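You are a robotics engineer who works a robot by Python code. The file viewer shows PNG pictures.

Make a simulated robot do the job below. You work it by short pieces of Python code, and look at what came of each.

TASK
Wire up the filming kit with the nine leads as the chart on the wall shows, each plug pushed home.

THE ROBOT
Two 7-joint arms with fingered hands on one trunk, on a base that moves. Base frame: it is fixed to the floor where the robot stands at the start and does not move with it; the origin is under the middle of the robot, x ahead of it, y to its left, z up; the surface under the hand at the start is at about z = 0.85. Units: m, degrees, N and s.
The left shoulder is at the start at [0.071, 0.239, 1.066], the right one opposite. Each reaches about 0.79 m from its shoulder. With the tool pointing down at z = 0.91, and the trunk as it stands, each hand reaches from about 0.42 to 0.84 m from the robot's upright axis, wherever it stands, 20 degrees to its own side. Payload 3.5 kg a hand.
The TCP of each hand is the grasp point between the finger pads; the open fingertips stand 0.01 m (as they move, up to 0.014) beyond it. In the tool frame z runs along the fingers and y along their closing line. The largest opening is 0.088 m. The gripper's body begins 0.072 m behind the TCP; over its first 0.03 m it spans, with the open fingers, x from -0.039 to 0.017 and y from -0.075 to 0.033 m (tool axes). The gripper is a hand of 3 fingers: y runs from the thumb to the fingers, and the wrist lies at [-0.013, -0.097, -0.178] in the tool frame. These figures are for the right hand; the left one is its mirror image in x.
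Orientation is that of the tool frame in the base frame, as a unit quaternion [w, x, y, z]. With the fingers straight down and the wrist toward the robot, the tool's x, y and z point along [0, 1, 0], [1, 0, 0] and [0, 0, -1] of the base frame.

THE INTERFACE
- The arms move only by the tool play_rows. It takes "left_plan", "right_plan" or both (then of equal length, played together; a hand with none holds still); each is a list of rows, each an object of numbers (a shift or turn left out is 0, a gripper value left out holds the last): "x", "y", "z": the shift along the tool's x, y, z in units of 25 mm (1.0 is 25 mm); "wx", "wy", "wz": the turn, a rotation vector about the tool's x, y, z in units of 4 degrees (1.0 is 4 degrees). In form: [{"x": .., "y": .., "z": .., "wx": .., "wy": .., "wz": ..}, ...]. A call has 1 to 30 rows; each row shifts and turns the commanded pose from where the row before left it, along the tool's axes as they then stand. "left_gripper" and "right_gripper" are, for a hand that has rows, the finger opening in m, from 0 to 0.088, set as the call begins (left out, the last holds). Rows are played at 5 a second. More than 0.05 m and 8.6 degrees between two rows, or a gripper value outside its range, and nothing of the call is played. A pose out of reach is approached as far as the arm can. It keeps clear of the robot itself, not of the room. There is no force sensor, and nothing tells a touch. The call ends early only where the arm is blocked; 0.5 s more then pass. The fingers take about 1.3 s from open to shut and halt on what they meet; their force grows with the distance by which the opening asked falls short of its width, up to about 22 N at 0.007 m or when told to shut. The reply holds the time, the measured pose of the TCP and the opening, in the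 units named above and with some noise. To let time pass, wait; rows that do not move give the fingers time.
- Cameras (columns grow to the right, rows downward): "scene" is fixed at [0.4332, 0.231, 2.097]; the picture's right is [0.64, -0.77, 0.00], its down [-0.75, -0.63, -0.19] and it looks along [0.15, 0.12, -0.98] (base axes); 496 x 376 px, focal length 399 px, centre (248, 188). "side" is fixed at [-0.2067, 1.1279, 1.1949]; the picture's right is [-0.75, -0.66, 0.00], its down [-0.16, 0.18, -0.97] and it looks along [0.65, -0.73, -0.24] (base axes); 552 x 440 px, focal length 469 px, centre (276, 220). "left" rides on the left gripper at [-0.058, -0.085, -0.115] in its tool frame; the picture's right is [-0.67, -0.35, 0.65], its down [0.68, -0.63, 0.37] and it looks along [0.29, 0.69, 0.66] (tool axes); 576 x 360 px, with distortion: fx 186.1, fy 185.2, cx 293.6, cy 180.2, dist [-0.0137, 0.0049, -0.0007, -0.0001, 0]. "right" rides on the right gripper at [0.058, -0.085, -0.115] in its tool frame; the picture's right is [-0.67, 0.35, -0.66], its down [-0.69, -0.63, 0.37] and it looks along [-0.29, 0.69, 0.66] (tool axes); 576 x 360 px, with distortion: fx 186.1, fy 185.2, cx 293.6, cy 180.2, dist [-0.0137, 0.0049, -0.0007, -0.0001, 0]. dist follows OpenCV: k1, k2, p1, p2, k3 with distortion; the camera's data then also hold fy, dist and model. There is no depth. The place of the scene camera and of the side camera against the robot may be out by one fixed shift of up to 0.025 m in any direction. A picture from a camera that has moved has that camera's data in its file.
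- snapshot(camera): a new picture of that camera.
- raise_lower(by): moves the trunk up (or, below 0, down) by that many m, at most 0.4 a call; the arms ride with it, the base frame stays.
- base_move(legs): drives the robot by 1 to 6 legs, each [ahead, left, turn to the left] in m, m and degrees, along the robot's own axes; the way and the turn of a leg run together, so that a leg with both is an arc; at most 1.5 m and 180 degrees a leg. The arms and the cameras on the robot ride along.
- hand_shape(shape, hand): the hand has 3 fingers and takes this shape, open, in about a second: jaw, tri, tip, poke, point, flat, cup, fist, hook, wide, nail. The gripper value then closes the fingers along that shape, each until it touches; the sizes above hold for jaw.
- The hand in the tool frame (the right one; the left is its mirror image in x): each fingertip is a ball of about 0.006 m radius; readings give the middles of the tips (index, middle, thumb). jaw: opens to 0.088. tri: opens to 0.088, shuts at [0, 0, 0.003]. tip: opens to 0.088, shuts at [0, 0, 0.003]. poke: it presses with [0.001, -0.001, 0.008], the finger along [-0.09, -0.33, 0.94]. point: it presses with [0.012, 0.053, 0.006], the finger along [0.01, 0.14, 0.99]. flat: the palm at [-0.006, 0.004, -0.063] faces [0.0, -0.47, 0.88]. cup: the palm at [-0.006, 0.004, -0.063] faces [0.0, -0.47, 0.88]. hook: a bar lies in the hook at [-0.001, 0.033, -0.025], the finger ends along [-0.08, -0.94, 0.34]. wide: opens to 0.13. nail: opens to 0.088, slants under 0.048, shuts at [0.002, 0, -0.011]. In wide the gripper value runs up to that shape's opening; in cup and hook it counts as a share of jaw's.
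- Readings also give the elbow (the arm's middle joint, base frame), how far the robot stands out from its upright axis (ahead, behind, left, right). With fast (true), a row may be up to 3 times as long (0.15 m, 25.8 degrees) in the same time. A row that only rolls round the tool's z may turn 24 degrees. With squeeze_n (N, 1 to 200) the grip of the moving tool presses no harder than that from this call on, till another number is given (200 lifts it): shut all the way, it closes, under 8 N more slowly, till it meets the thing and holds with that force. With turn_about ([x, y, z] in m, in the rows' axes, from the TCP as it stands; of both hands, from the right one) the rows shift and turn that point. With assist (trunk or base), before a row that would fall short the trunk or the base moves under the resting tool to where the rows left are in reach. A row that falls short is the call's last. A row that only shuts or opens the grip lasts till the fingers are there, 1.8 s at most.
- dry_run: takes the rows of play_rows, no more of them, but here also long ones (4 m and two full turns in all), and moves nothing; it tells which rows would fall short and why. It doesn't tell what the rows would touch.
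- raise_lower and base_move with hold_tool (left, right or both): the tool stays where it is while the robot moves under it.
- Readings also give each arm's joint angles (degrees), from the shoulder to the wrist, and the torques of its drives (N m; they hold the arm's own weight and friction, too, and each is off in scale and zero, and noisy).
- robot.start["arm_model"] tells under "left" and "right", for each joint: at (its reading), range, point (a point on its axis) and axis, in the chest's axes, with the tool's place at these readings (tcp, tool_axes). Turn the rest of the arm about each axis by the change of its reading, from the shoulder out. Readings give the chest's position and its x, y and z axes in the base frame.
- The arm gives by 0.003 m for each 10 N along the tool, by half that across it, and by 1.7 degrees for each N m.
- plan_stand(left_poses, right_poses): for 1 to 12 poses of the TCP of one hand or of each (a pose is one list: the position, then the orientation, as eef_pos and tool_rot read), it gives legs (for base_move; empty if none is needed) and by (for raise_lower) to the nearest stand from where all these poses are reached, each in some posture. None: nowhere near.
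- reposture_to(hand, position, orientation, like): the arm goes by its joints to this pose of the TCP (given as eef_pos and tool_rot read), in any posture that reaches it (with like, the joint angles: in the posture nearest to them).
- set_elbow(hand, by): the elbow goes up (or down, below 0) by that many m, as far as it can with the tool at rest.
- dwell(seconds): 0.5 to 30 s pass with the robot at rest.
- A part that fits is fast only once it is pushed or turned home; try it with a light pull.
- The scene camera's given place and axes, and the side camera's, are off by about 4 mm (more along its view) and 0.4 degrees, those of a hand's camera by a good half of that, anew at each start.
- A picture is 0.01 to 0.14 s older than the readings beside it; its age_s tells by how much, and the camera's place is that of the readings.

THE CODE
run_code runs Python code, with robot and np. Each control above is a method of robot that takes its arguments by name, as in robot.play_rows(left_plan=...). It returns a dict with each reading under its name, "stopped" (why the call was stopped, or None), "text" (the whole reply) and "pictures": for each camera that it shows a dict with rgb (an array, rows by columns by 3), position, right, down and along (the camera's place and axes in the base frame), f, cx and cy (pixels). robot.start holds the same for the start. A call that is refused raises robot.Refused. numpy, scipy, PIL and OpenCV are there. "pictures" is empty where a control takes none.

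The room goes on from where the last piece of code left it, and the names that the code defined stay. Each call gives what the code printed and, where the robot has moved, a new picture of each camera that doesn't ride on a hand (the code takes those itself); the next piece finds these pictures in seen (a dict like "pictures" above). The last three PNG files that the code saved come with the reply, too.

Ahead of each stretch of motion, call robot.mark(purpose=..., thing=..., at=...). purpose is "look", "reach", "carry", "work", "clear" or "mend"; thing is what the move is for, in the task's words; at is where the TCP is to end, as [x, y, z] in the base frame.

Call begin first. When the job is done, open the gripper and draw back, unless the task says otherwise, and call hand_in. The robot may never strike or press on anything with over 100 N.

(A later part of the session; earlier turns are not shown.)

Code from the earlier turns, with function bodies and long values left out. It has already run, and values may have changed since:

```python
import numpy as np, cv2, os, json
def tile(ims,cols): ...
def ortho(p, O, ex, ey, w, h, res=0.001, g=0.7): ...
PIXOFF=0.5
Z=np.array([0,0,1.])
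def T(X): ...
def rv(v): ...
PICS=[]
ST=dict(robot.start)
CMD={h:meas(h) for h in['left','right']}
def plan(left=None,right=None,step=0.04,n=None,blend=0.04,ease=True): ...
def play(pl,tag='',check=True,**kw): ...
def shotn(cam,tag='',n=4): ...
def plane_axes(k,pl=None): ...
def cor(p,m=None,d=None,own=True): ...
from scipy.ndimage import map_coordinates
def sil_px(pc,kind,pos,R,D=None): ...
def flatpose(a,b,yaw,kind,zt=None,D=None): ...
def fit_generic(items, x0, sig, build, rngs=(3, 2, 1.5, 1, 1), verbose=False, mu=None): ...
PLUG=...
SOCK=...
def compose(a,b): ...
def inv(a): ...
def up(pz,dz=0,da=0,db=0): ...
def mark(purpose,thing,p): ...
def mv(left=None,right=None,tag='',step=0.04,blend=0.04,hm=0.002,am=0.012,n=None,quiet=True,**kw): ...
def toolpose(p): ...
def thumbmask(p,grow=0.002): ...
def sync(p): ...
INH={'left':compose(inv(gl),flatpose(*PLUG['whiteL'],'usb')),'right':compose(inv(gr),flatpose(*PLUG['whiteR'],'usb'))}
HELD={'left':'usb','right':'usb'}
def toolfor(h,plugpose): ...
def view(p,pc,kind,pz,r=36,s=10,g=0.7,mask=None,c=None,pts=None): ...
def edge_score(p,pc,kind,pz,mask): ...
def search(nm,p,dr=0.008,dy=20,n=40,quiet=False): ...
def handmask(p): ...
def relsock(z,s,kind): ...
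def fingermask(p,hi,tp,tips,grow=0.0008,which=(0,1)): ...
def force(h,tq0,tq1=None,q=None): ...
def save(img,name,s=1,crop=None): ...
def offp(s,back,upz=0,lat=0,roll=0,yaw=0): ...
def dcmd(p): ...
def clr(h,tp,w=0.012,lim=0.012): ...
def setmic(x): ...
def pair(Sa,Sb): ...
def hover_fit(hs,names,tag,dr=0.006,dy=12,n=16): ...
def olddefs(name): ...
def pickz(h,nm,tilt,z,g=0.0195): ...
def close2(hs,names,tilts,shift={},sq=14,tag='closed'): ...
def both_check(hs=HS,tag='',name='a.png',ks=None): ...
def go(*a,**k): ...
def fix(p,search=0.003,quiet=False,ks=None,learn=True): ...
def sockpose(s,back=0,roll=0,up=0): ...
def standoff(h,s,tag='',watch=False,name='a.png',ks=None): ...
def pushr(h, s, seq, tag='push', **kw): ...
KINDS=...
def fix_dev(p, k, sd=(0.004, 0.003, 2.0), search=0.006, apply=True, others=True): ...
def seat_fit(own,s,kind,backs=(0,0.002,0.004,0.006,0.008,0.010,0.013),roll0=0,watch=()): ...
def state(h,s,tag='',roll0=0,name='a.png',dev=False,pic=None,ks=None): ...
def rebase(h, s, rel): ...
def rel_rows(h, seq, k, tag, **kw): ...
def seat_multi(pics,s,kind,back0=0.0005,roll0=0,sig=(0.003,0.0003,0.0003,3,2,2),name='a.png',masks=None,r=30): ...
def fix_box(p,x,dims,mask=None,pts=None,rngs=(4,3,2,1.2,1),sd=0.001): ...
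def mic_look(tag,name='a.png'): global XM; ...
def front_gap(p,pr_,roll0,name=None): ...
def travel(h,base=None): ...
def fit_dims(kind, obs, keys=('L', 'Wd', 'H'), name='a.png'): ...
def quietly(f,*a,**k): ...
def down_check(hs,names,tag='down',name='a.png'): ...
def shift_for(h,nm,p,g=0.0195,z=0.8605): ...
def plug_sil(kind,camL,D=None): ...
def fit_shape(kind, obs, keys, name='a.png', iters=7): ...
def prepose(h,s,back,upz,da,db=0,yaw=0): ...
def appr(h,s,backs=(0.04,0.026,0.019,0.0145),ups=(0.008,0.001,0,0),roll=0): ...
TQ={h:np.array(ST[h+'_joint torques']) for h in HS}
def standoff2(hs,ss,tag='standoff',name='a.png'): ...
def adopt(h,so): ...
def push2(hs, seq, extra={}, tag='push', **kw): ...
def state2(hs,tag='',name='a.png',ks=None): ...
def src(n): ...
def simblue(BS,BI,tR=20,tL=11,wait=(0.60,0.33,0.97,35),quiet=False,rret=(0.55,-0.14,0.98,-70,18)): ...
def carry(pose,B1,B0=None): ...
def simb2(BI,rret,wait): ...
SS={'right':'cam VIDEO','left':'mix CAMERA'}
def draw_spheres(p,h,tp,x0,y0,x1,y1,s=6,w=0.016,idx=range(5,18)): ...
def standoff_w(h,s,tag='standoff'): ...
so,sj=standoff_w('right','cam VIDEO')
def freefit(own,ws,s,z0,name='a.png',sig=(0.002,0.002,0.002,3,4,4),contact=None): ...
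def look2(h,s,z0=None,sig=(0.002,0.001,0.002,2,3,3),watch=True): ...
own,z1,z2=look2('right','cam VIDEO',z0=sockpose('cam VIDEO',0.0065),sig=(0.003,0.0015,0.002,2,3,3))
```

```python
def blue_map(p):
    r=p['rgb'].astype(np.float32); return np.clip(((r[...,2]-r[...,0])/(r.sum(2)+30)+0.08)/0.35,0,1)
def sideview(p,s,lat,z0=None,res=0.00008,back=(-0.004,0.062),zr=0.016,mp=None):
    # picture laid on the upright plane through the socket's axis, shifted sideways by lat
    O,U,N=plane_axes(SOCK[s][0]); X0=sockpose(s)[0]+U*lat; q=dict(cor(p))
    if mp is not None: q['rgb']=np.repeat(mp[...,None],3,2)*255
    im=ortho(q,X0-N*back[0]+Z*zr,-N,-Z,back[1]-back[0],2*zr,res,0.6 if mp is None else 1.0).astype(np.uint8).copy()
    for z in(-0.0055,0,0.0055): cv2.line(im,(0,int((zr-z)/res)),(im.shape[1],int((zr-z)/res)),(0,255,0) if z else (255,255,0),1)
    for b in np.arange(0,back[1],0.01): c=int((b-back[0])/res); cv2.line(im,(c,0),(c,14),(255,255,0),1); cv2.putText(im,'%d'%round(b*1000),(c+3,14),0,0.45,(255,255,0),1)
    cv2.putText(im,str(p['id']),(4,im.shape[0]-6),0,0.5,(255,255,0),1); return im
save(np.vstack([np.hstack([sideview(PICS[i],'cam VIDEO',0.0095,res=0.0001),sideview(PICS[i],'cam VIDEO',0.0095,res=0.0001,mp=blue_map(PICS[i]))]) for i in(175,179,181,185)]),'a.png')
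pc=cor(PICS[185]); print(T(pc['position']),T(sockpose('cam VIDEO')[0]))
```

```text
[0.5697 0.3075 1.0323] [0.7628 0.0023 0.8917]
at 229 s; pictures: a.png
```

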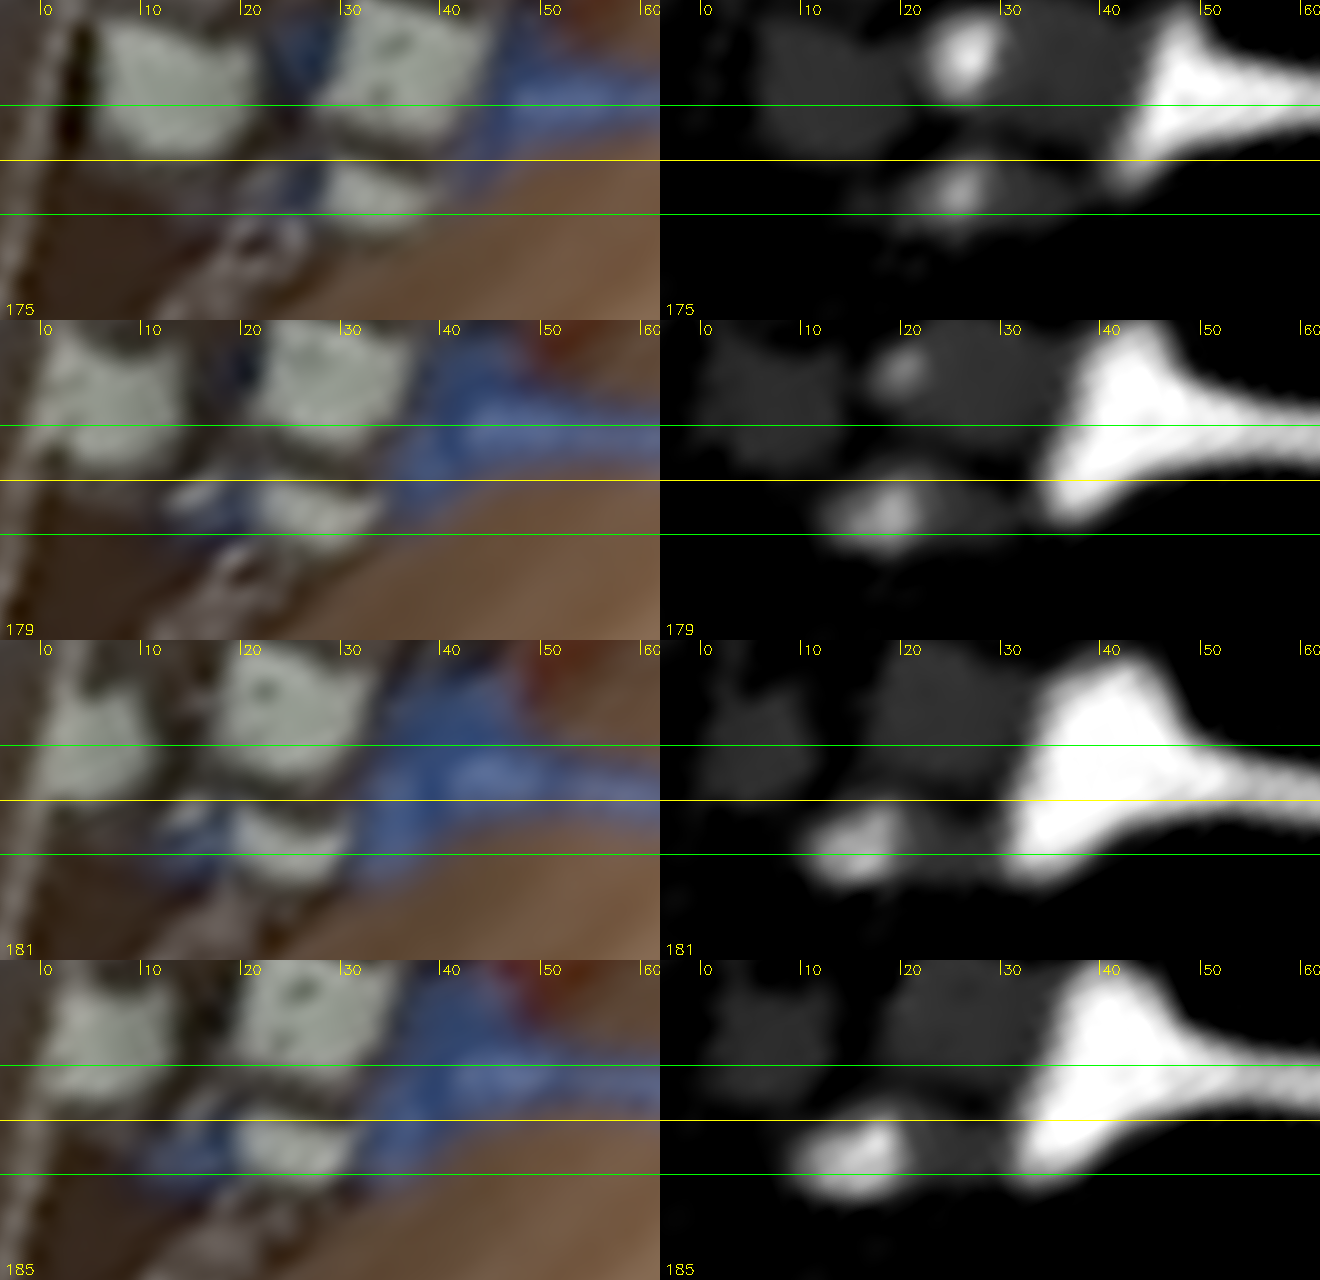

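```python
def colour_map(p,col):
    r=p['rgb'].astype(np.float32)+8; c=r/r.sum(2,keepdims=True); col=np.array(col,float)+8; col/=col.sum(); return np.linalg.norm(c-col,axis=2)
def multifit(own,w,s,z0,sig=(0.002,0.001,0.002,2,3,3),name='a.png',mp=blue_map,verbose=True):
    h=own['cam']; kind=KINDS[s]; tp=toolpose(own); m=thumbmask(own,0.001); mw=fingermask(w,h,tp,own['st'][h+'_fingertips'],grow=0.0)|handmask(w)
    items=[(own,cor(own),'own',m),(w,cor(w),'w',mw)]; bm=mp(w); res=[]
    b=lambda x,key:(kind,z0[0]+z0[1]@x[:3]+(x[6:9] if key=='w' else 0),z0[1]@rv(x[3:6]),None)
    v=(z0[0]-cor(own)['position'])@z0[1]; v/=abs(v[2])
    for t in(-0.002,0,0.0015,0.003,0.0045):
        x0=np.zeros(9); x0[1:3]=v[1:]*t; x0[4]=np.degrees(t/0.03)*0.7; x0[5]=np.degrees(v[1]*t/0.03)*0.7
        x,sd,med,n=fit_generic(items,x0,list(sig)+[0.0004]*3,b,(1.5,1.2,1,1),mu=np.zeros(9)); zw=b(x,'w')[1:3]; zo=b(x,'own')[1:3]
        P,uv,nn,it=sil_px(cor(w),kind,*zw); ui=uv.astype(int); ok=(mw[ui[:,1],ui[:,0]]==0)&~it
        f=lambda d:map_coordinates(bm,[(uv+nn*d-PIXOFF)[ok,1],(uv+nn*d-PIXOFF)[ok,0]],order=1)
        sc=np.mean(f(-1.0)-1.5*f(1.0)); so_=edge_score(own,items[0][1],kind,zo,m); sw=edge_score(w,items[1][1],kind,zw,mw); res.append((sc+so_+sw,zo,zw))
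        if verbose: print('  t %.1f colour %.3f own %.3f watch %.3f'%(t*1000,sc,so_,sw),end=''); relsock(zo,s,kind)
    res.sort(key=lambda r:-r[0]); sc,zo,zw=res[0]; rel=relsock(zo,s,kind)
    if name: save(tile([view(own,cor(own),kind,zo,40,9,mask=m,pts=[sockpose(s)[0]]),view(w,cor(w),kind,zw,20,18,mask=mw,pts=[sockpose(s)[0]])],2),name)
    return zo,rel
for i,z0 in((174,sj[2]),(178,compose(toolpose(PICS[178]),INH['right'])),(184,z2)):
    print(i); multifit(PICS[i],PICS[i+1],'cam VIDEO',z0,name={174:'a.png',178:'b.png',184:'c.png'}[i])
```

```text
174
  t -2.0 colour 0.606 own 0.370 watch 0.303 in socket frame: face [-13.6   1.3   0.4] tip [-5.1  2.   0.3] mm, turn(roll,pitch,yaw) [-1.8  0.6  4.8]
  t 0.0 colour 0.605 own 0.370 watch 0.304 in socket frame: face [-13.6   1.3   0.4] tip [-5.   2.   0.3] mm, turn(roll,pitch,yaw) [-1.8  0.6  4.8]
  t 1.5 colour 0.604 own 0.370 watch 0.304 in socket frame: face [-13.6   1.3   0.4] tip [-5.   2.   0.3] mm, turn(roll,pitch,yaw) [-1.8  0.6  4.8]
  t 3.0 colour 0.582 own 0.370 watch 0.310 in socket frame: face [-13.5   1.4   0.3] tip [-5.   2.2  0.1] mm, turn(roll,pitch,yaw) [-1.8  0.8  5.1]
  t 4.5 colour 0.548 own 0.368 watch 0.311 in socket frame: face [-13.5   1.6   0.1] tip [-4.9  2.4 -0.1] mm, turn(roll,pitch,yaw) [-1.8  1.1  5.3]
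 in socket frame: face [-13.6   1.3   0.4] tip [-5.1  2.   0.3] mm, turn(roll,pitch,yaw) [-1.8  0.6  4.8]
178
  t -2.0 colour 0.556 own 0.367 watch 0.318 in socket frame: face [-9.2 -0.4  1. ] tip [-0.6  0.1  1.1] mm, turn(roll,pitch,yaw) [-0.5 -0.9  3.8]
  t 0.0 colour 0.540 own 0.368 watch 0.318 in socket frame: face [-9.2 -0.3  0.8] tip [-0.6  0.3  0.9] mm, turn(roll,pitch,yaw) [-0.5 -0.7  4.1]
  t 1.5 colour 0.524 own 0.367 watch 0.340 in socket frame: face [-8.9  0.4  0.1] tip [-0.3  1.1  0.1] mm, turn(roll,pitch,yaw) [-0.6 -0.   4.8]
  t 3.0 colour 0.515 own 0.368 watch 0.345 in socket frame: face [-8.7  0.8 -0.3] tip [-0.1  1.5 -0.3] mm, turn(roll,pitch,yaw) [-0.6  0.3  5.1]
  t 4.5 colour 0.512 own 0.368 watch 0.345 in socket frame: face [-8.7  0.8 -0.3] tip [-0.1  1.5 -0.3] mm, turn(roll,pitch,yaw) [-0.6  0.2  5. ]
 in socket frame: face [-9.2 -0.4  1. ] tip [-0.6  0.1  1.1] mm, turn(roll,pitch,yaw) [-0.5 -0.9  3.8]
184
  t -2.0 colour 0.594 own 0.371 watch 0.348 in socket frame: face [-8.3  0.4 -2.4] tip [ 0.3  0.3 -3.1] mm, turn(roll,pitch,yaw) [ 0.5  4.3 -0.4]
  t 0.0 colour 0.592 own 0.371 watch 0.348 in socket frame: face [-8.3  0.4 -2.4] tip [ 0.3  0.3 -3. ] mm, turn(roll,pitch,yaw) [ 0.5  4.3 -0.4]
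  t 1.5 colour 0.592 own 0.371 watch 0.348 in socket frame: face [-8.3  0.4 -2.4] tip [ 0.3  0.3 -3. ] mm, turn(roll,pitch,yaw) [ 0.5  4.2 -0.4]
  t 3.0 colour 0.592 own 0.371 watch 0.348 in socket frame: face [-8.3  0.4 -2.4] tip [ 0.3  0.3 -3.1] mm, turn(roll,pitch,yaw) [ 0.5  4.2 -0.4]
  t 4.5 colour 0.591 own 0.371 watch 0.348 in socket frame: face [-8.3  0.4 -2.4] tip [ 0.3  0.3 -3.1] mm, turn(roll,pitch,yaw) [ 0.5  4.3 -0.5]
 in socket frame: face [-8.3  0.4 -2.4] tip [ 0.3  0.3 -3.1] mm, turn(roll,pitch,yaw) [ 0.5  4.3 -0.4]
at 229 s; pictures: a.png, b.png, c.png
```

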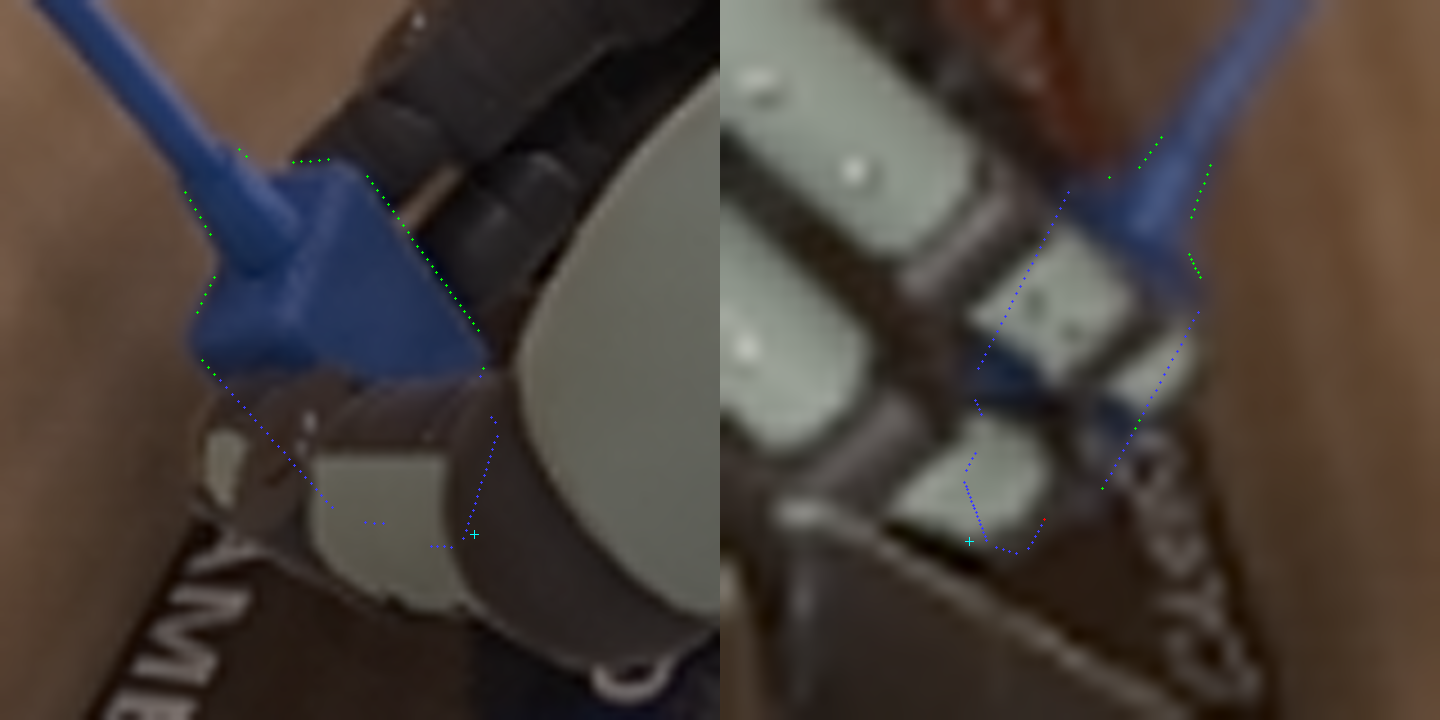

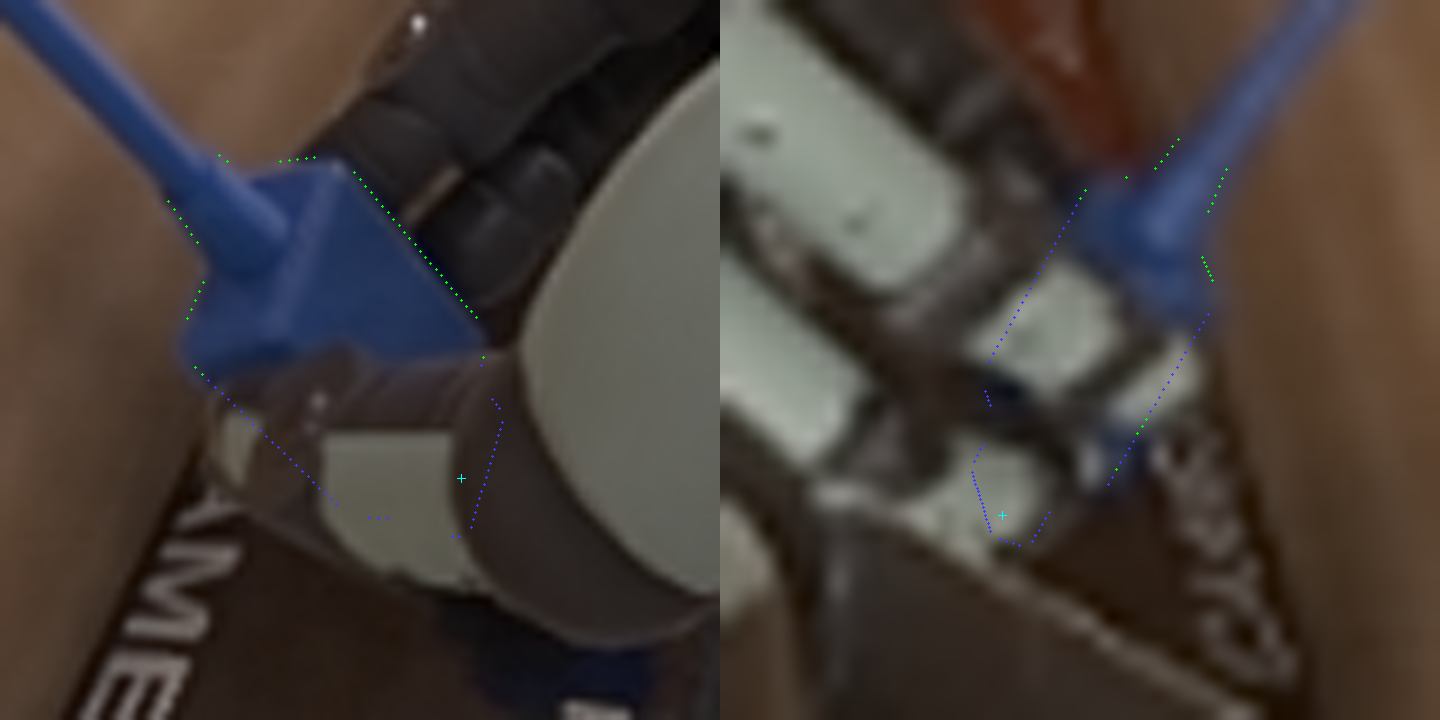

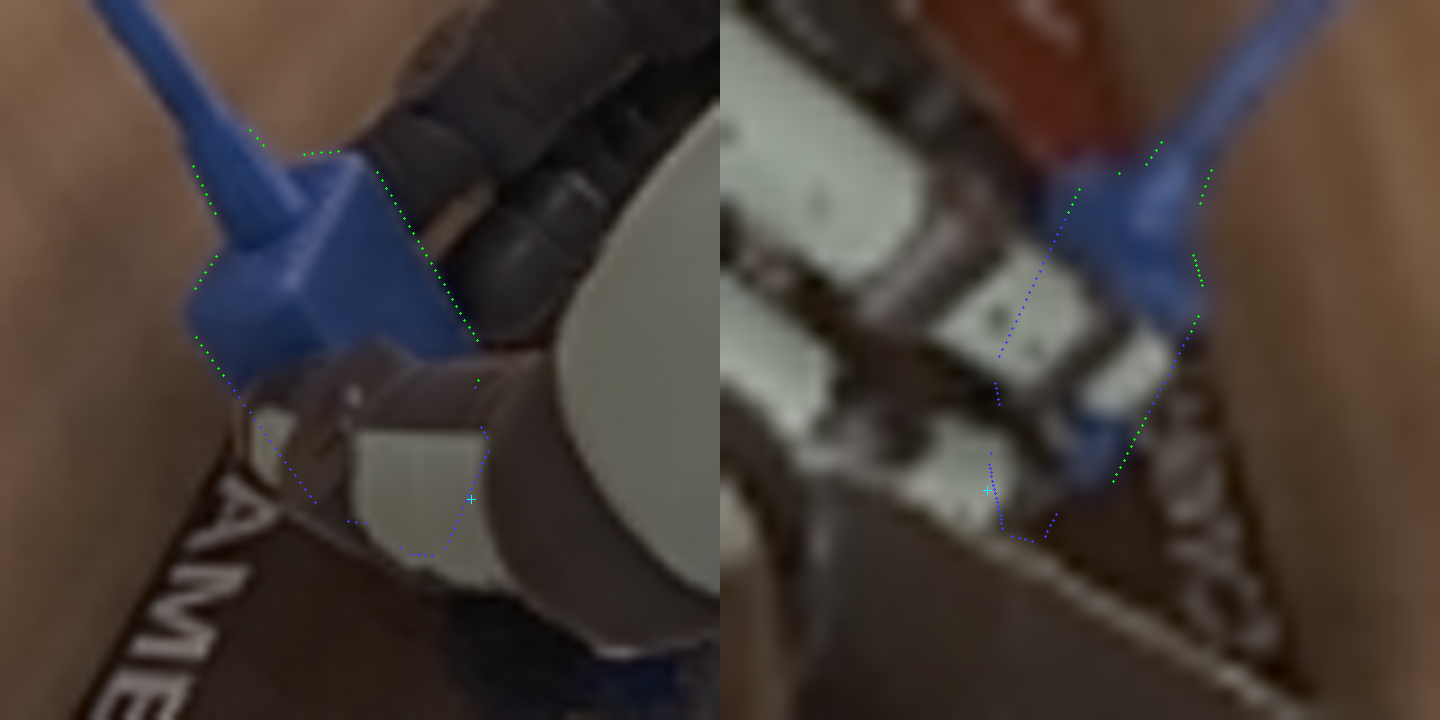

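```python
own=PICS[184]; zc,_=multifit(PICS[184],PICS[185],'cam VIDEO',z2,name=None,verbose=False)
old=CMD['right']; sync(own); INH['right']=compose(inv(toolpose(own)),zc)
print('cmd shift by sync',np.round(T(CMD['right'][0]-old[0])*1000,1))
src('mkrows'); src('upd'); src('resync')
```

```text
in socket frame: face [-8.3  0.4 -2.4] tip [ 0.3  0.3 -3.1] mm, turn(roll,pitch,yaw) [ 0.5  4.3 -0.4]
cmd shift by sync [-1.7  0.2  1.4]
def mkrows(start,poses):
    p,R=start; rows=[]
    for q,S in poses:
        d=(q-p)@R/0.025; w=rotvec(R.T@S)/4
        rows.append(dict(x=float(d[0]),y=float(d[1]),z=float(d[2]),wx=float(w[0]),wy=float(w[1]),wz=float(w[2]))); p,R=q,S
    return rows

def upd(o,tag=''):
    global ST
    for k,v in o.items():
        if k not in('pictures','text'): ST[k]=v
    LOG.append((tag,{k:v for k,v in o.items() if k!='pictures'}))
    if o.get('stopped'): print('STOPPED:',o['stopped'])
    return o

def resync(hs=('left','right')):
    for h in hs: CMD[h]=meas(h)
at 229 s; pictures: none, as the robot has not moved
```

```python
CMD['right']=old
def pr(h,seq,tag,**kw):
    # seq: (back, left, up, yaw, pitch) in mm and degrees in the socket's frame
    pl=[]
    for b,l,u,y,pt in seq:
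        p,R=offp(SS[h],b/1000,u/1000,l/1000,0,y); pl.append(toolfor(h,(p,R@rv([0,pt,0]))))
    return play({h:pl},tag,**kw)
relsock(compose(CMD['right'],INH['right']),'cam VIDEO','hdmi')
pr('right',[(9.5,0.2,-3.2,-0.5,4.2),(11.3,-0.2,-1.8,-1,3.5),(11.5,-0.6,-0.3,-1.5,2.5)],'ease',squeeze_n=7,right_gripper=0.0)
def look3(h,s,z0=None,sig=(0.002,0.001,0.002,2,3,3)):
    oh='left' if h=='right' else 'right'
    own=fix(shotn(h,'look',8),learn=False); dcmd(own); print('  force',force(h,TQ[h]),'w',ST[h+'_width']); w_=fix(shotn(oh,'watch',8),quiet=True)
    z0=z0 or compose(toolpose(own),INH[h]); z,rel=multifit(own,w_,s,z0,sig); tp=toolpose(own)
    print('  tips',np.round([(tp[0]+tp[1]@np.array(t)-z[0])@z[1]*1000 for t in ST[h+'_fingertips']],1).tolist()); return own,w_,z
own,w_,z=look3('right','cam VIDEO')
save(np.vstack([np.hstack([sideview(q,'cam VIDEO',0.0095,res=0.0001),sideview(q,'cam VIDEO',0.0095,res=0.0001,mp=blue_map(q))]) for q in(PICS[185],w_)]),'b.png')
```

```text
in socket frame: face [-6.5  0.4 -3.8] tip [ 2.   0.4 -4.5] mm, turn(roll,pitch,yaw) [0.7 4.3 0. ]
  ease right at [0.7345 0.0017 0.8986] err mm [ 0.7 -0.5  1. ] deg [-0.18  0.03 -0.17] w 0.0135
 fix 186 right look {'mix': 10, 'cam': 7} med 0.14 max 0.33 [ 0.1 -0.1  1.5] [ 0.04 -0.05  0.17] sd 0.24
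 tool minus cmd [ 0.81 -0.11  1.01] [-0.13  0.06 -0.07]
  force [-0.3  0.4  0. ] w 0.0135
  t -2.0 colour 0.620 own 0.372 watch 0.340 in socket frame: face [-8.9 -0.   0.1] tip [-0.4  0.5 -0.9] mm, turn(roll,pitch,yaw) [-1.9  6.6  3.8]
  t 0.0 colour 0.626 own 0.371 watch 0.340 in socket frame: face [-8.9  0.3 -0.3] tip [-0.4  0.9 -1.4] mm, turn(roll,pitch,yaw) [-1.8  7.3  4.3]
  t 1.5 colour 0.627 own 0.372 watch 0.340 in socket frame: face [-9.1  0.2 -0.3] tip [-0.6  0.8 -1.4] mm, turn(roll,pitch,yaw) [-1.7  7.3  4. ]
  t 3.0 colour 0.626 own 0.372 watch 0.340 in socket frame: face [-9.2  0.2 -0.3] tip [-0.7  0.8 -1.4] mm, turn(roll,pitch,yaw) [-1.6  7.2  4. ]
  t 4.5 colour 0.592 own 0.372 watch 0.342 in socket frame: face [-9.2  0.3 -0.4] tip [-0.7  0.8 -1.5] mm, turn(roll,pitch,yaw) [-1.5  7.2  3.8]
 in socket frame: face [-9.1  0.2 -0.3] tip [-0.6  0.8 -1.4] mm, turn(roll,pitch,yaw) [-1.7  7.3  4. ]
  tips [[-21.4, 11.5, -0.3], [-9.8, 13.1, 7.0], [-18.4, -13.4, 3.5]]
at 229 s; pictures: scene, side, a.png, b.png
```

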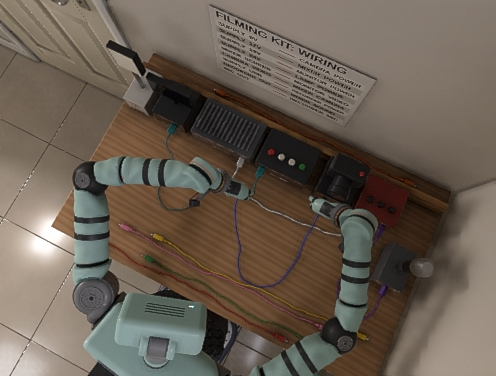

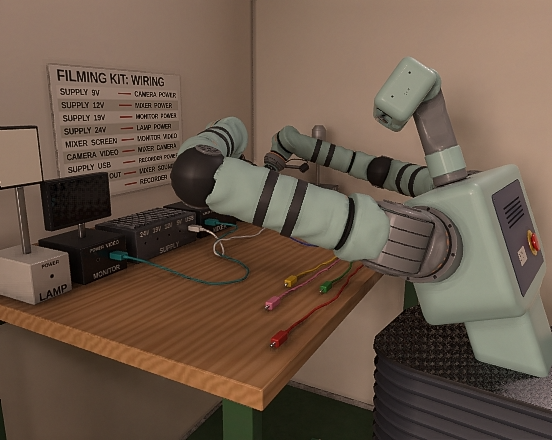

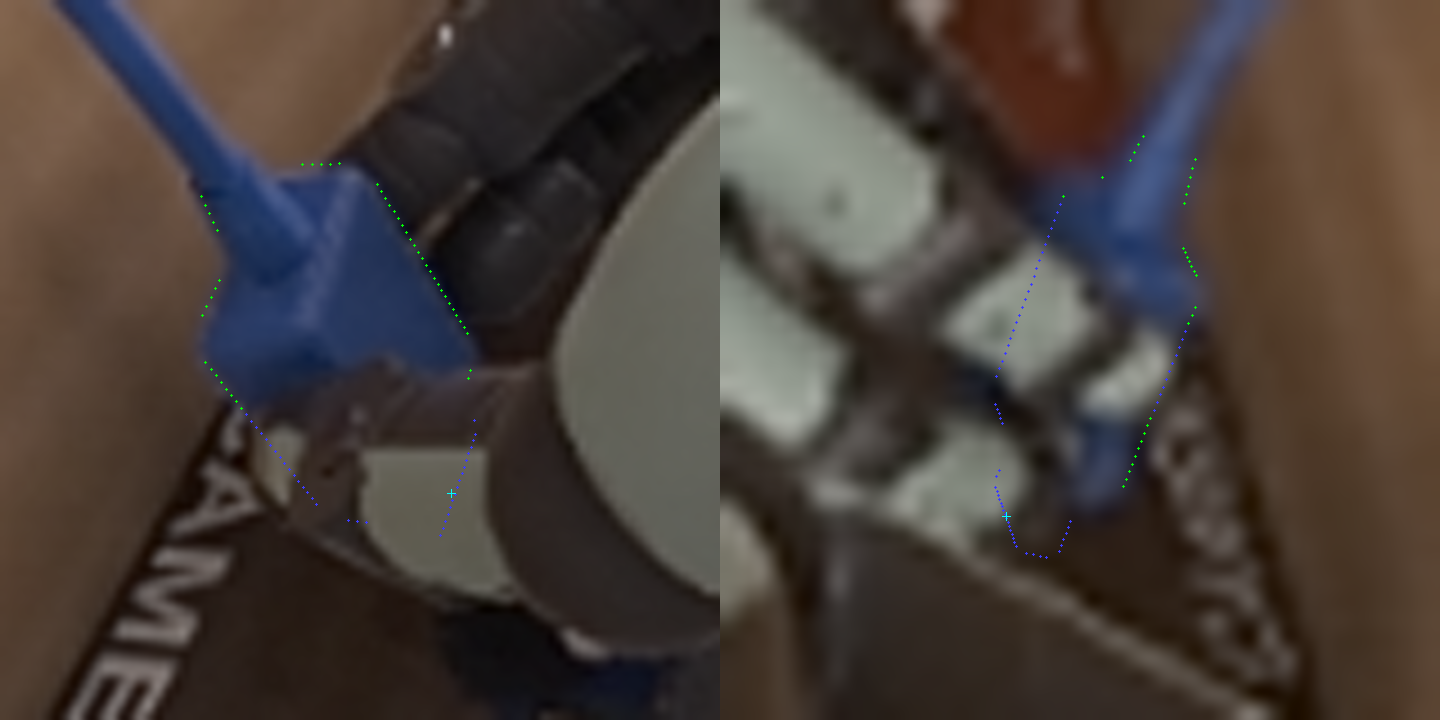

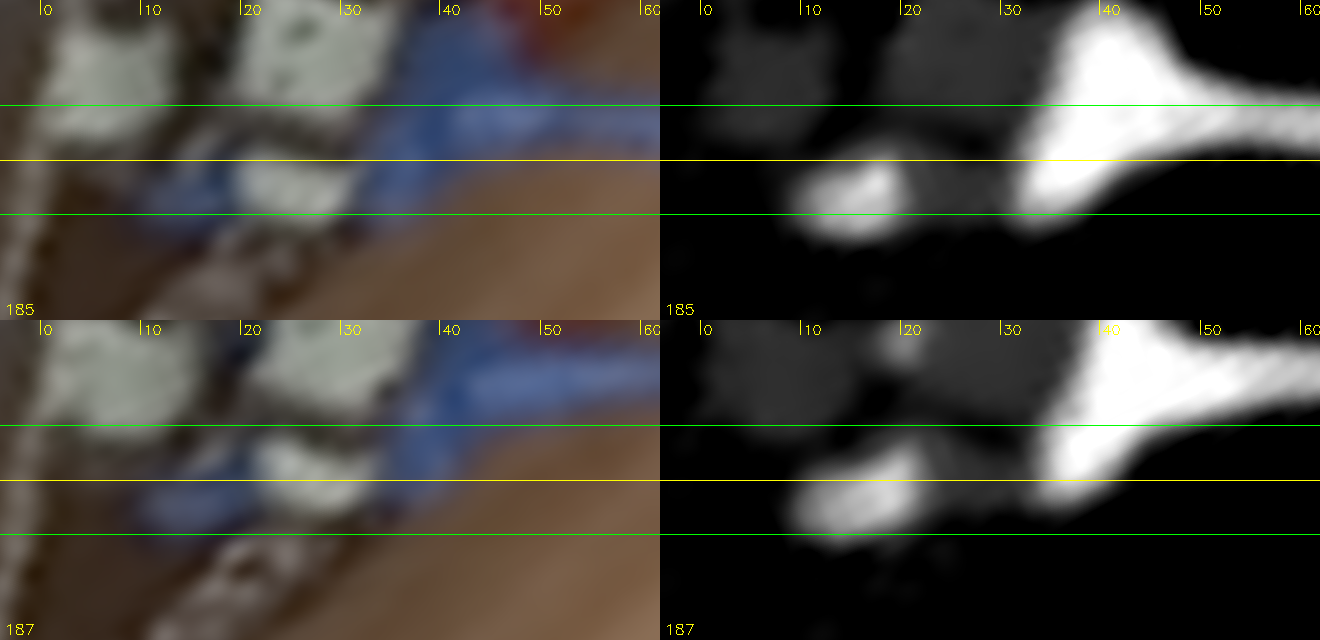

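```python
INH['right']=compose(inv(toolpose(own)),z)
relsock(compose(CMD['right'],INH['right']),'cam VIDEO','hdmi')
print(clr('right',toolfor('right',offp('cam VIDEO',0.004)),0.014,0.008))
pr('right',[(9.6,-0.1,0.4,2.5,4.5),(9.2,-0.3,0.8,1.2,3),(7.8,-0.3,0.8,1,2.5),(6.4,-0.3,0.6,0.5,2),(5.2,-0.3,0.3,0.5,1.5)],'feed')
own,w_,z=look3('right','cam VIDEO',z0=sockpose('cam VIDEO',0.0065),sig=(0.003,0.001,0.002,2,4,3))
```

```text
in socket frame: face [-9.9  0.3 -1.3] tip [-1.4  0.9 -2.4] mm, turn(roll,pitch,yaw) [-1.6  7.2  4.1]
[('mid', 'cam', 7.7)]
  feed right at [0.7353 0.0033 0.8994] err mm [-2.6  0.8  2.1] deg [-0.13 -0.08 -0.21] w 0.0149
 fix 188 right look {'mix': 16, 'cam': 7} med 0.09 max 0.35 [0.6 0.1 0.4] [ 0.04 -0.04  0.13] sd 0.23
 tool minus cmd [-1.23  0.25  1.45] [-0.15 -0.16 -0.11]
  force [ 1.3 -0.6  0.5] w 0.0149
  t -2.0 colour 0.551 own 0.364 watch 0.350 in socket frame: face [-7.4  0.4  0.1] tip [ 1.2  0.1 -0.4] mm, turn(roll,pitch,yaw) [ 0.9  3.3 -2. ]
  t 0.0 colour 0.562 own 0.365 watch 0.348 in socket frame: face [-7.3  0.4  0.1] tip [ 1.3  0.1 -0.4] mm, turn(roll,pitch,yaw) [ 1.   3.2 -2.1]
  t 1.5 colour 0.563 own 0.365 watch 0.348 in socket frame: face [-7.3  0.4  0.1] tip [ 1.3  0.1 -0.4] mm, turn(roll,pitch,yaw) [ 1.   3.3 -2.1]
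  t 3.0 colour 0.549 own 0.366 watch 0.350 in socket frame: face [-7.3  0.4  0.1] tip [ 1.3  0.2 -0.4] mm, turn(roll,pitch,yaw) [ 1.   3.2 -1.9]
  t 4.5 colour 0.551 own 0.366 watch 0.350 in socket frame: face [-7.4  0.4  0.1] tip [ 1.2  0.1 -0.3] mm, turn(roll,pitch,yaw) [ 0.9  3.2 -2. ]
 in socket frame: face [-7.3  0.4  0.1] tip [ 1.3  0.1 -0.4] mm, turn(roll,pitch,yaw) [ 1.   3.3 -2.1]
  tips [[-20.2, 11.5, 0.1], [-9.1, 10.9, 8.2], [-20.5, -13.9, 4.1]]
at 231 s; pictures: scene, side, a.png
```

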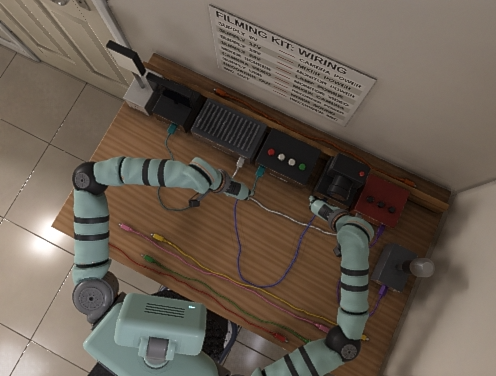

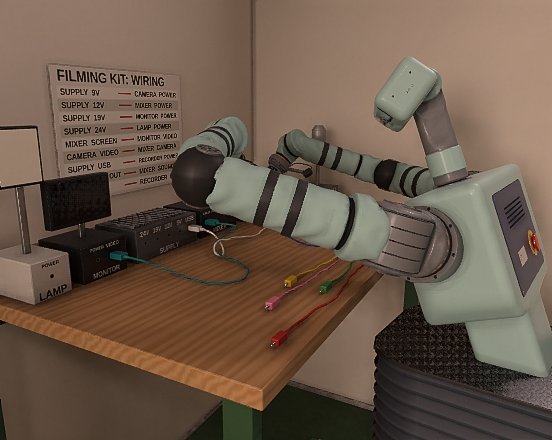

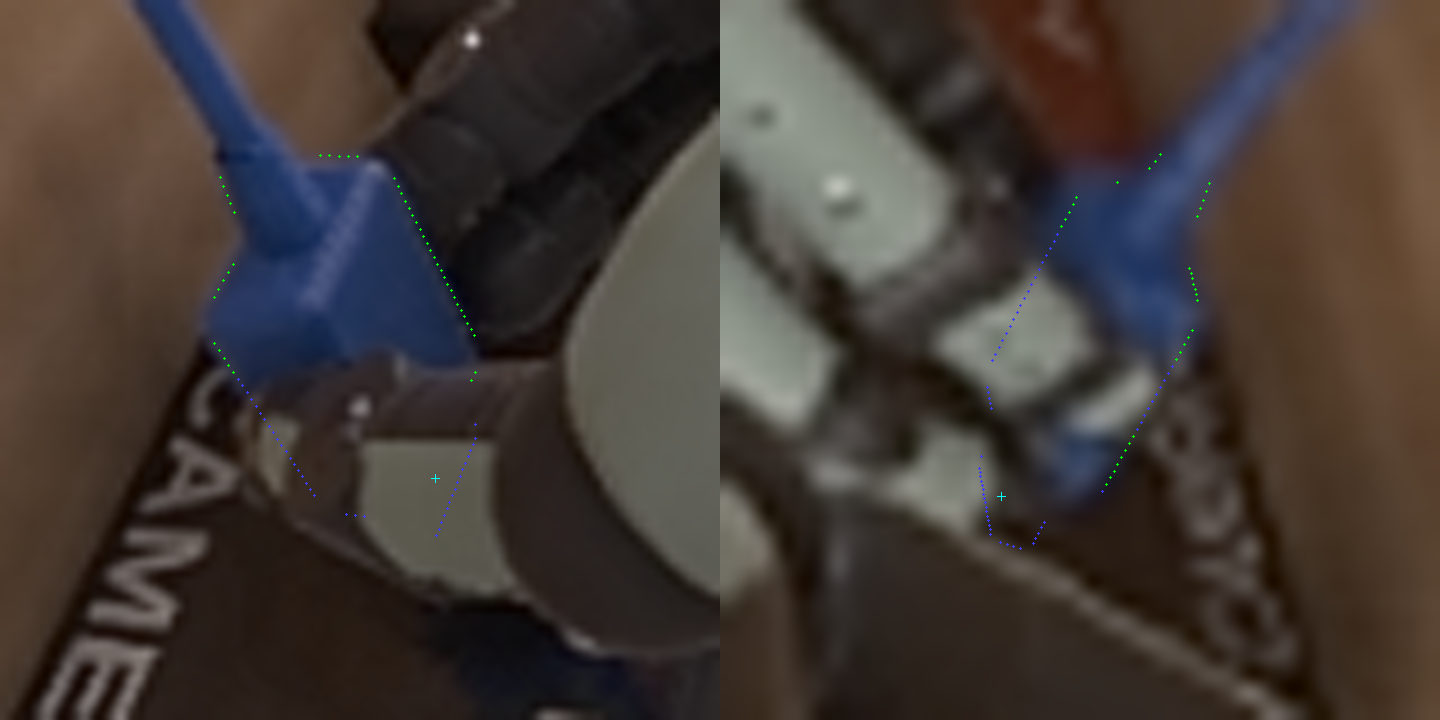

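```python
pr('right',[(3.8,-0.4,-0.4,0.8,1.5),(2.2,-0.5,-1.1,1.0,1.5),(0.5,-0.7,-1.7,1.3,1.5),(-1.2,-0.9,-2.2,1.5,1.5)],'push',squeeze_n=9,right_gripper=0.0)
own,w_,z=look3('right','cam VIDEO',z0=sockpose('cam VIDEO',0.004),sig=(0.003,0.0006,0.0006,2,4,3))
```

```text
push right at [0.7411 0.0023 0.8958] err mm [-3.2  0.7  1. ] deg [-0.1   0.02 -0.15] w 0.0138
 fix 190 right look {'mix': 17, 'cam': 5} med 0.08 max 0.40 [-0.4 -1.3  0.4] [-0.05  0.    0.12] sd 0.23
 tool minus cmd [-0.93 -0.02  1.13] [-0.09 -0.06 -0.01]
  force [ 2.8 -0.5 -0.4] w 0.0138
  t -2.0 colour 0.430 own 0.334 watch 0.362 in socket frame: face [-6.6 -1.3 -1.3] tip [ 2.  -1.5 -1.5] mm, turn(roll,pitch,yaw) [-2.3  1.  -1.5]
  t 0.0 colour 0.490 own 0.371 watch 0.365 in socket frame: face [-7.8 -1.3 -1.3] tip [ 0.8 -1.7 -1.4] mm, turn(roll,pitch,yaw) [-2.2  0.3 -2.6]
  t 1.5 colour 0.468 own 0.381 watch 0.365 in socket frame: face [-8.  -1.4 -1.4] tip [ 0.6 -1.9 -1.3] mm, turn(roll,pitch,yaw) [-1.6 -0.5 -3.8]
  t 3.0 colour 0.464 own 0.377 watch 0.365 in socket frame: face [-8.2 -1.4 -1.5] tip [ 0.4 -2.  -1.4] mm, turn(roll,pitch,yaw) [-1.3 -0.5 -4. ]
  t 4.5 colour 0.452 own 0.377 watch 0.367 in socket frame: face [-8.3 -1.4 -1.5] tip [ 0.2 -2.  -1.4] mm, turn(roll,pitch,yaw) [-1.3 -0.5 -4.2]
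 in socket frame: face [-7.8 -1.3 -1.3] tip [ 0.8 -1.7 -1.4] mm, turn(roll,pitch,yaw) [-2.2  0.3 -2.6]
  tips [[-14.5, 11.8, 0.6], [-2.7, 10.6, 8.4], [-12.6, -12.9, 3.1]]
at 233 s; pictures: scene, side, a.png
```

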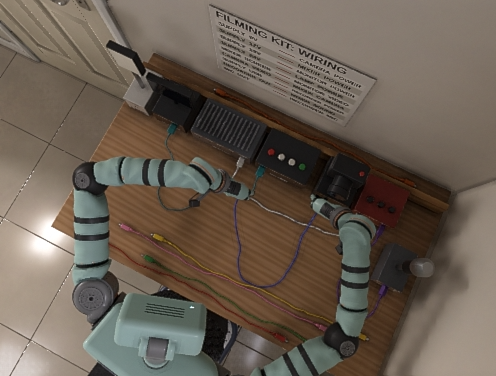

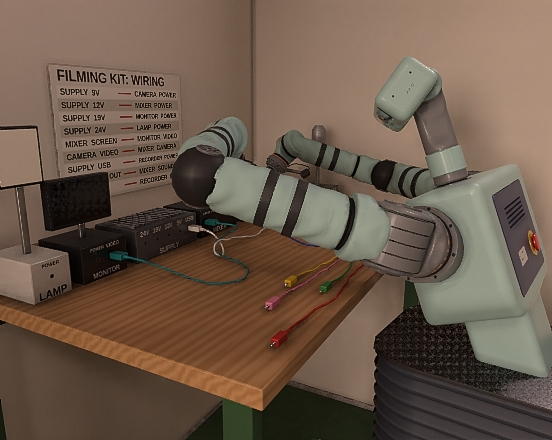

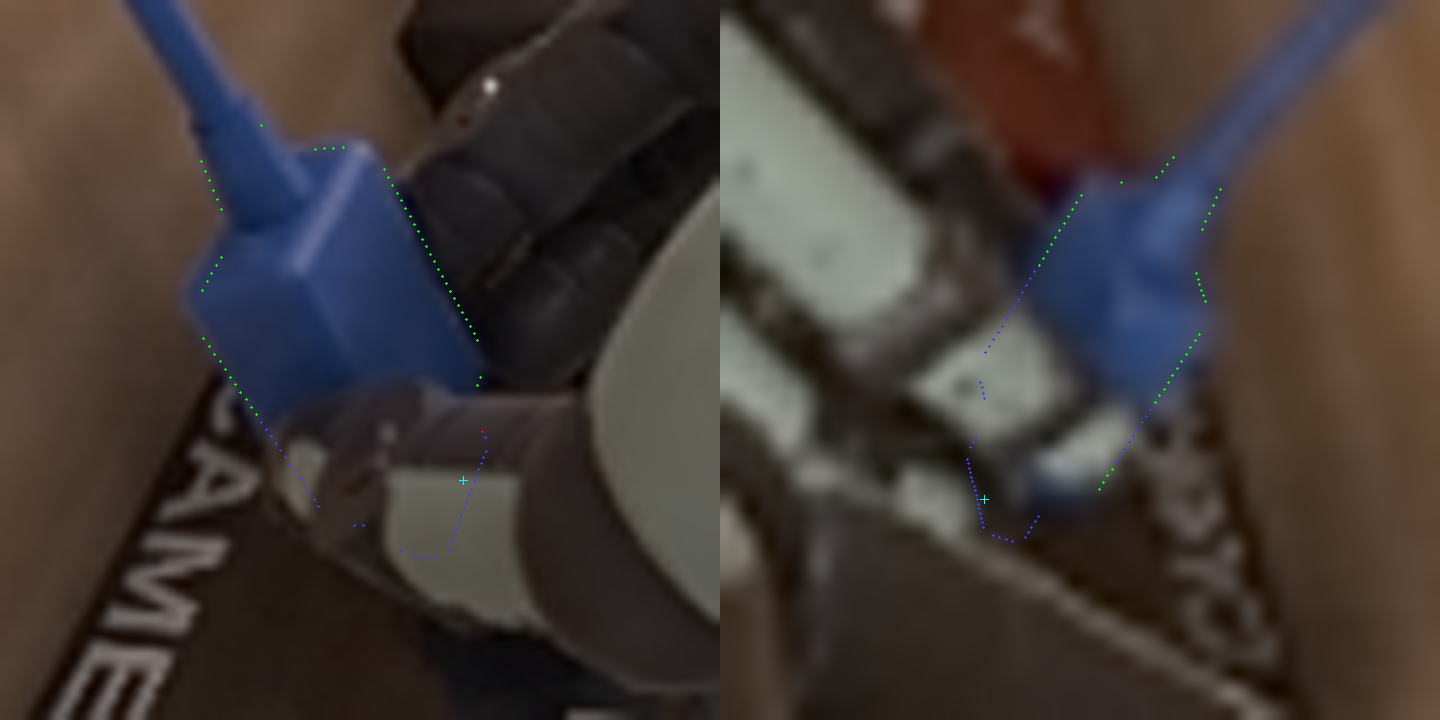

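```python
zc,_=freefit(own,[w_],'cam VIDEO',offp('cam VIDEO',0.0086,-0.0014,-0.002,0,-4),sig=(0.0004,0.001,0.001,2,3,3),name=None)
INH['right']=compose(inv(toolpose(own)),zc)
p1=up(CMD['right'],0,-0.008); fp=flatpose(0.737,0.002,0,'hdmi'); p2=toolfor('right',up(fp,0.0005))
print(clr('right',p2,0.014,0.012))
mark('mend','blue lead: grip slid, set the right plug down and grip anew',p2[0])
mv(None,[p1,p2],'setdown',step=0.014,blend=0.006,hm=-0.01,quiet=False)
p=fix(shotn('right','setdown',4)); dcmd(p); print(ST['right_fingertips'])
w_=fix(shotn('left','watch',4),quiet=True)
save(tile([view(p,cor(p),'hdmi',fp,45,8),view(w_,cor(w_),'hdmi',fp,24,15)],2),'a.png')
```

```text
in socket frame: face [-8.8 -2.6 -1.1] tip [-0.2 -3.6 -1. ] mm, turn(roll,pitch,yaw) [-0.5 -0.8 -6.6]
  med 0.18 n 90 sd [0.24 0.38 0.37] [1.  0.7 0.7] cams differ [-0.1 -0.  -0. ] tips [[-14.5, 12.2, 0.3], [-2.5, 12.0, 7.9], [-10.8, -12.3, 3.5]]
[('idx', 'table', 1.6), ('mid', 'table', 7.0), ('thb', 'table', 2.1), ('idx2', 'table', 10.5)]
check | arms apart 160
   r lim 30(j5) q4 68 sv 0.079 hand 13 mid/cam arm 26 flange/lens q [ 95  54 -49  68 134 -86 -52] el [ 0.41 -0.19  0.97]
  setdown right at [0.725  0.0032 0.8656] err mm [-1.2  0.5  1.5] deg [-0.37 -0.26 -0.2 ] w 0.0141
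 fix 192 right setdown {'mix': 2, 'cam': 10} med 0.06 max 0.24 [ 0.5 -0.5  1.5] [ 0.1  -0.04  0.14] sd 0.18
 tool minus cmd [ 0.32 -0.25  1.07] [-0.22 -0.27 -0.03]
[[0.0061, 0.0107, 0.0045], [-0.0102, 0.0119, 0.0025], [0.0003, -0.0125, 0.0018]]
at 234 s; pictures: scene, side, a.png
```

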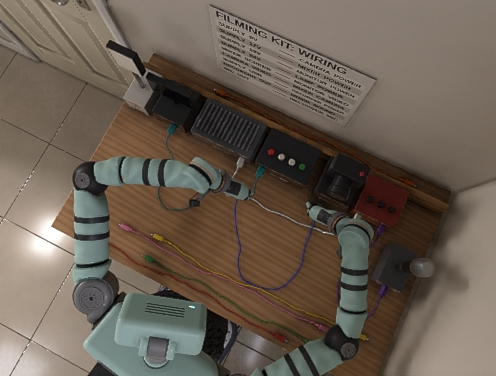

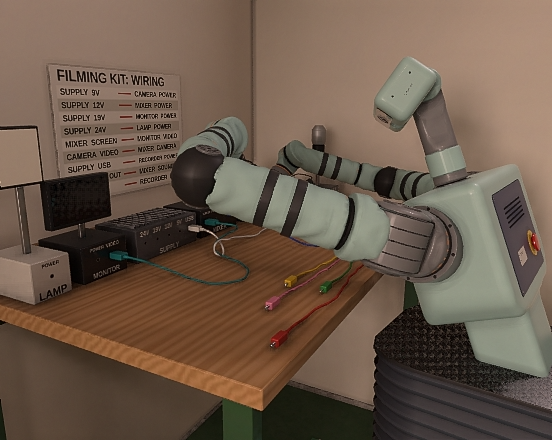

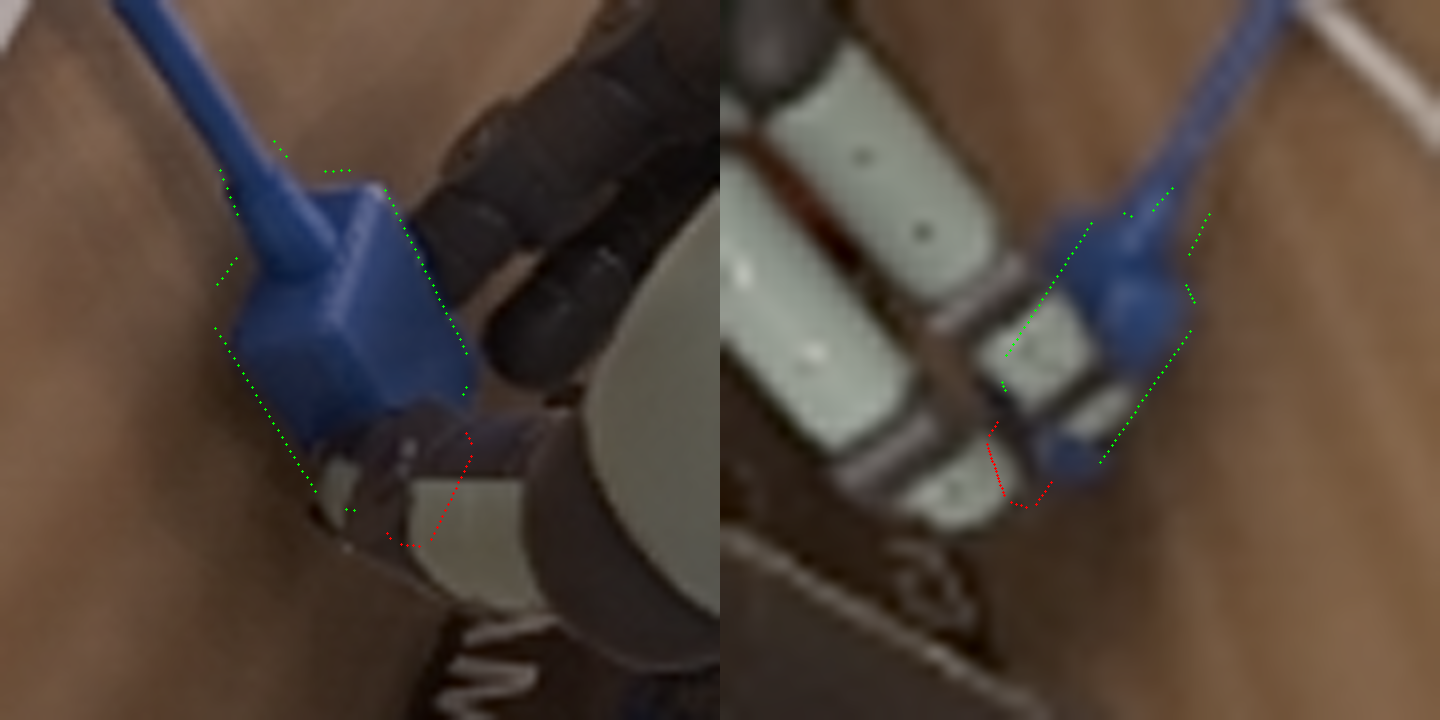

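```python
HELD['right']=None; tR=11
PLUG['blueR']=[0.7395,0.004,0]
g=pickz('right','blueR',tR,0.8618,g=0.020)
pl=[up(CMD['right'],-0.001)]*2+plan(None,[g],n=4)['right']
print(clr('right',g,0.034,0.01))
play({'right':pl},'reopen',squeeze_n=14,right_gripper=0.035)
p=fix(shotn('right','open',5)); dcmd(p); search('blueR',p,0.005,10,20)
d=down_check(['right'],['blueR']); print(T(shift_for('right','blueR',d['right'],g=0.0205,z=0.8605))*1000)
```

```text
[('idx', 'table', -0.3), ('mid', 'table', 2.4), ('thb', 'table', -0.0), ('idx2', 'table', 9.3)]
  reopen right at [0.7187 0.0053 0.8623] err mm [-0.2 -0.2  0.5] deg [-0.07 -0.21 -0.08] w 0.0352
 fix 194 right open {'mix': 6, 'cam': 12} med 0.07 max 0.40 [ 0.4 -0.8 -0.7] [ 0.03 -0.04  0.21] sd 0.17
 tool minus cmd [-0.18  0.34  1.14] [-0.09 -0.15  0.12]
blueR search [0.7395 0.004  0.    ] -> [0.7395 0.0025 3.2691] 0.374
blueR [0.7395 0.0025 3.2691] -> [0.7395 0.0026 3.3271] med 0.08 46
 fix 195 right down {'mix': 6, 'cam': 12} med 0.07 max 0.41 [ 0.4 -0.8 -0.7] [ 0.03 -0.04  0.22] sd 0.17
 tool minus cmd [-0.17  0.33  1.12] [-0.09 -0.15  0.13]
blueR [0.7395 0.0026 3.3271] -> [0.7395 0.0026 3.3898] med 0.08 46
   right tips [[-23.5, 27.4, 0.6], [-7.9, 26.5, 3.8], [-21.6, -19.0, 2.8]] tcp z 0.8629
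[-0.4243 -2.9156 -2.4199]
at 237 s; pictures: scene, side, a.png
```

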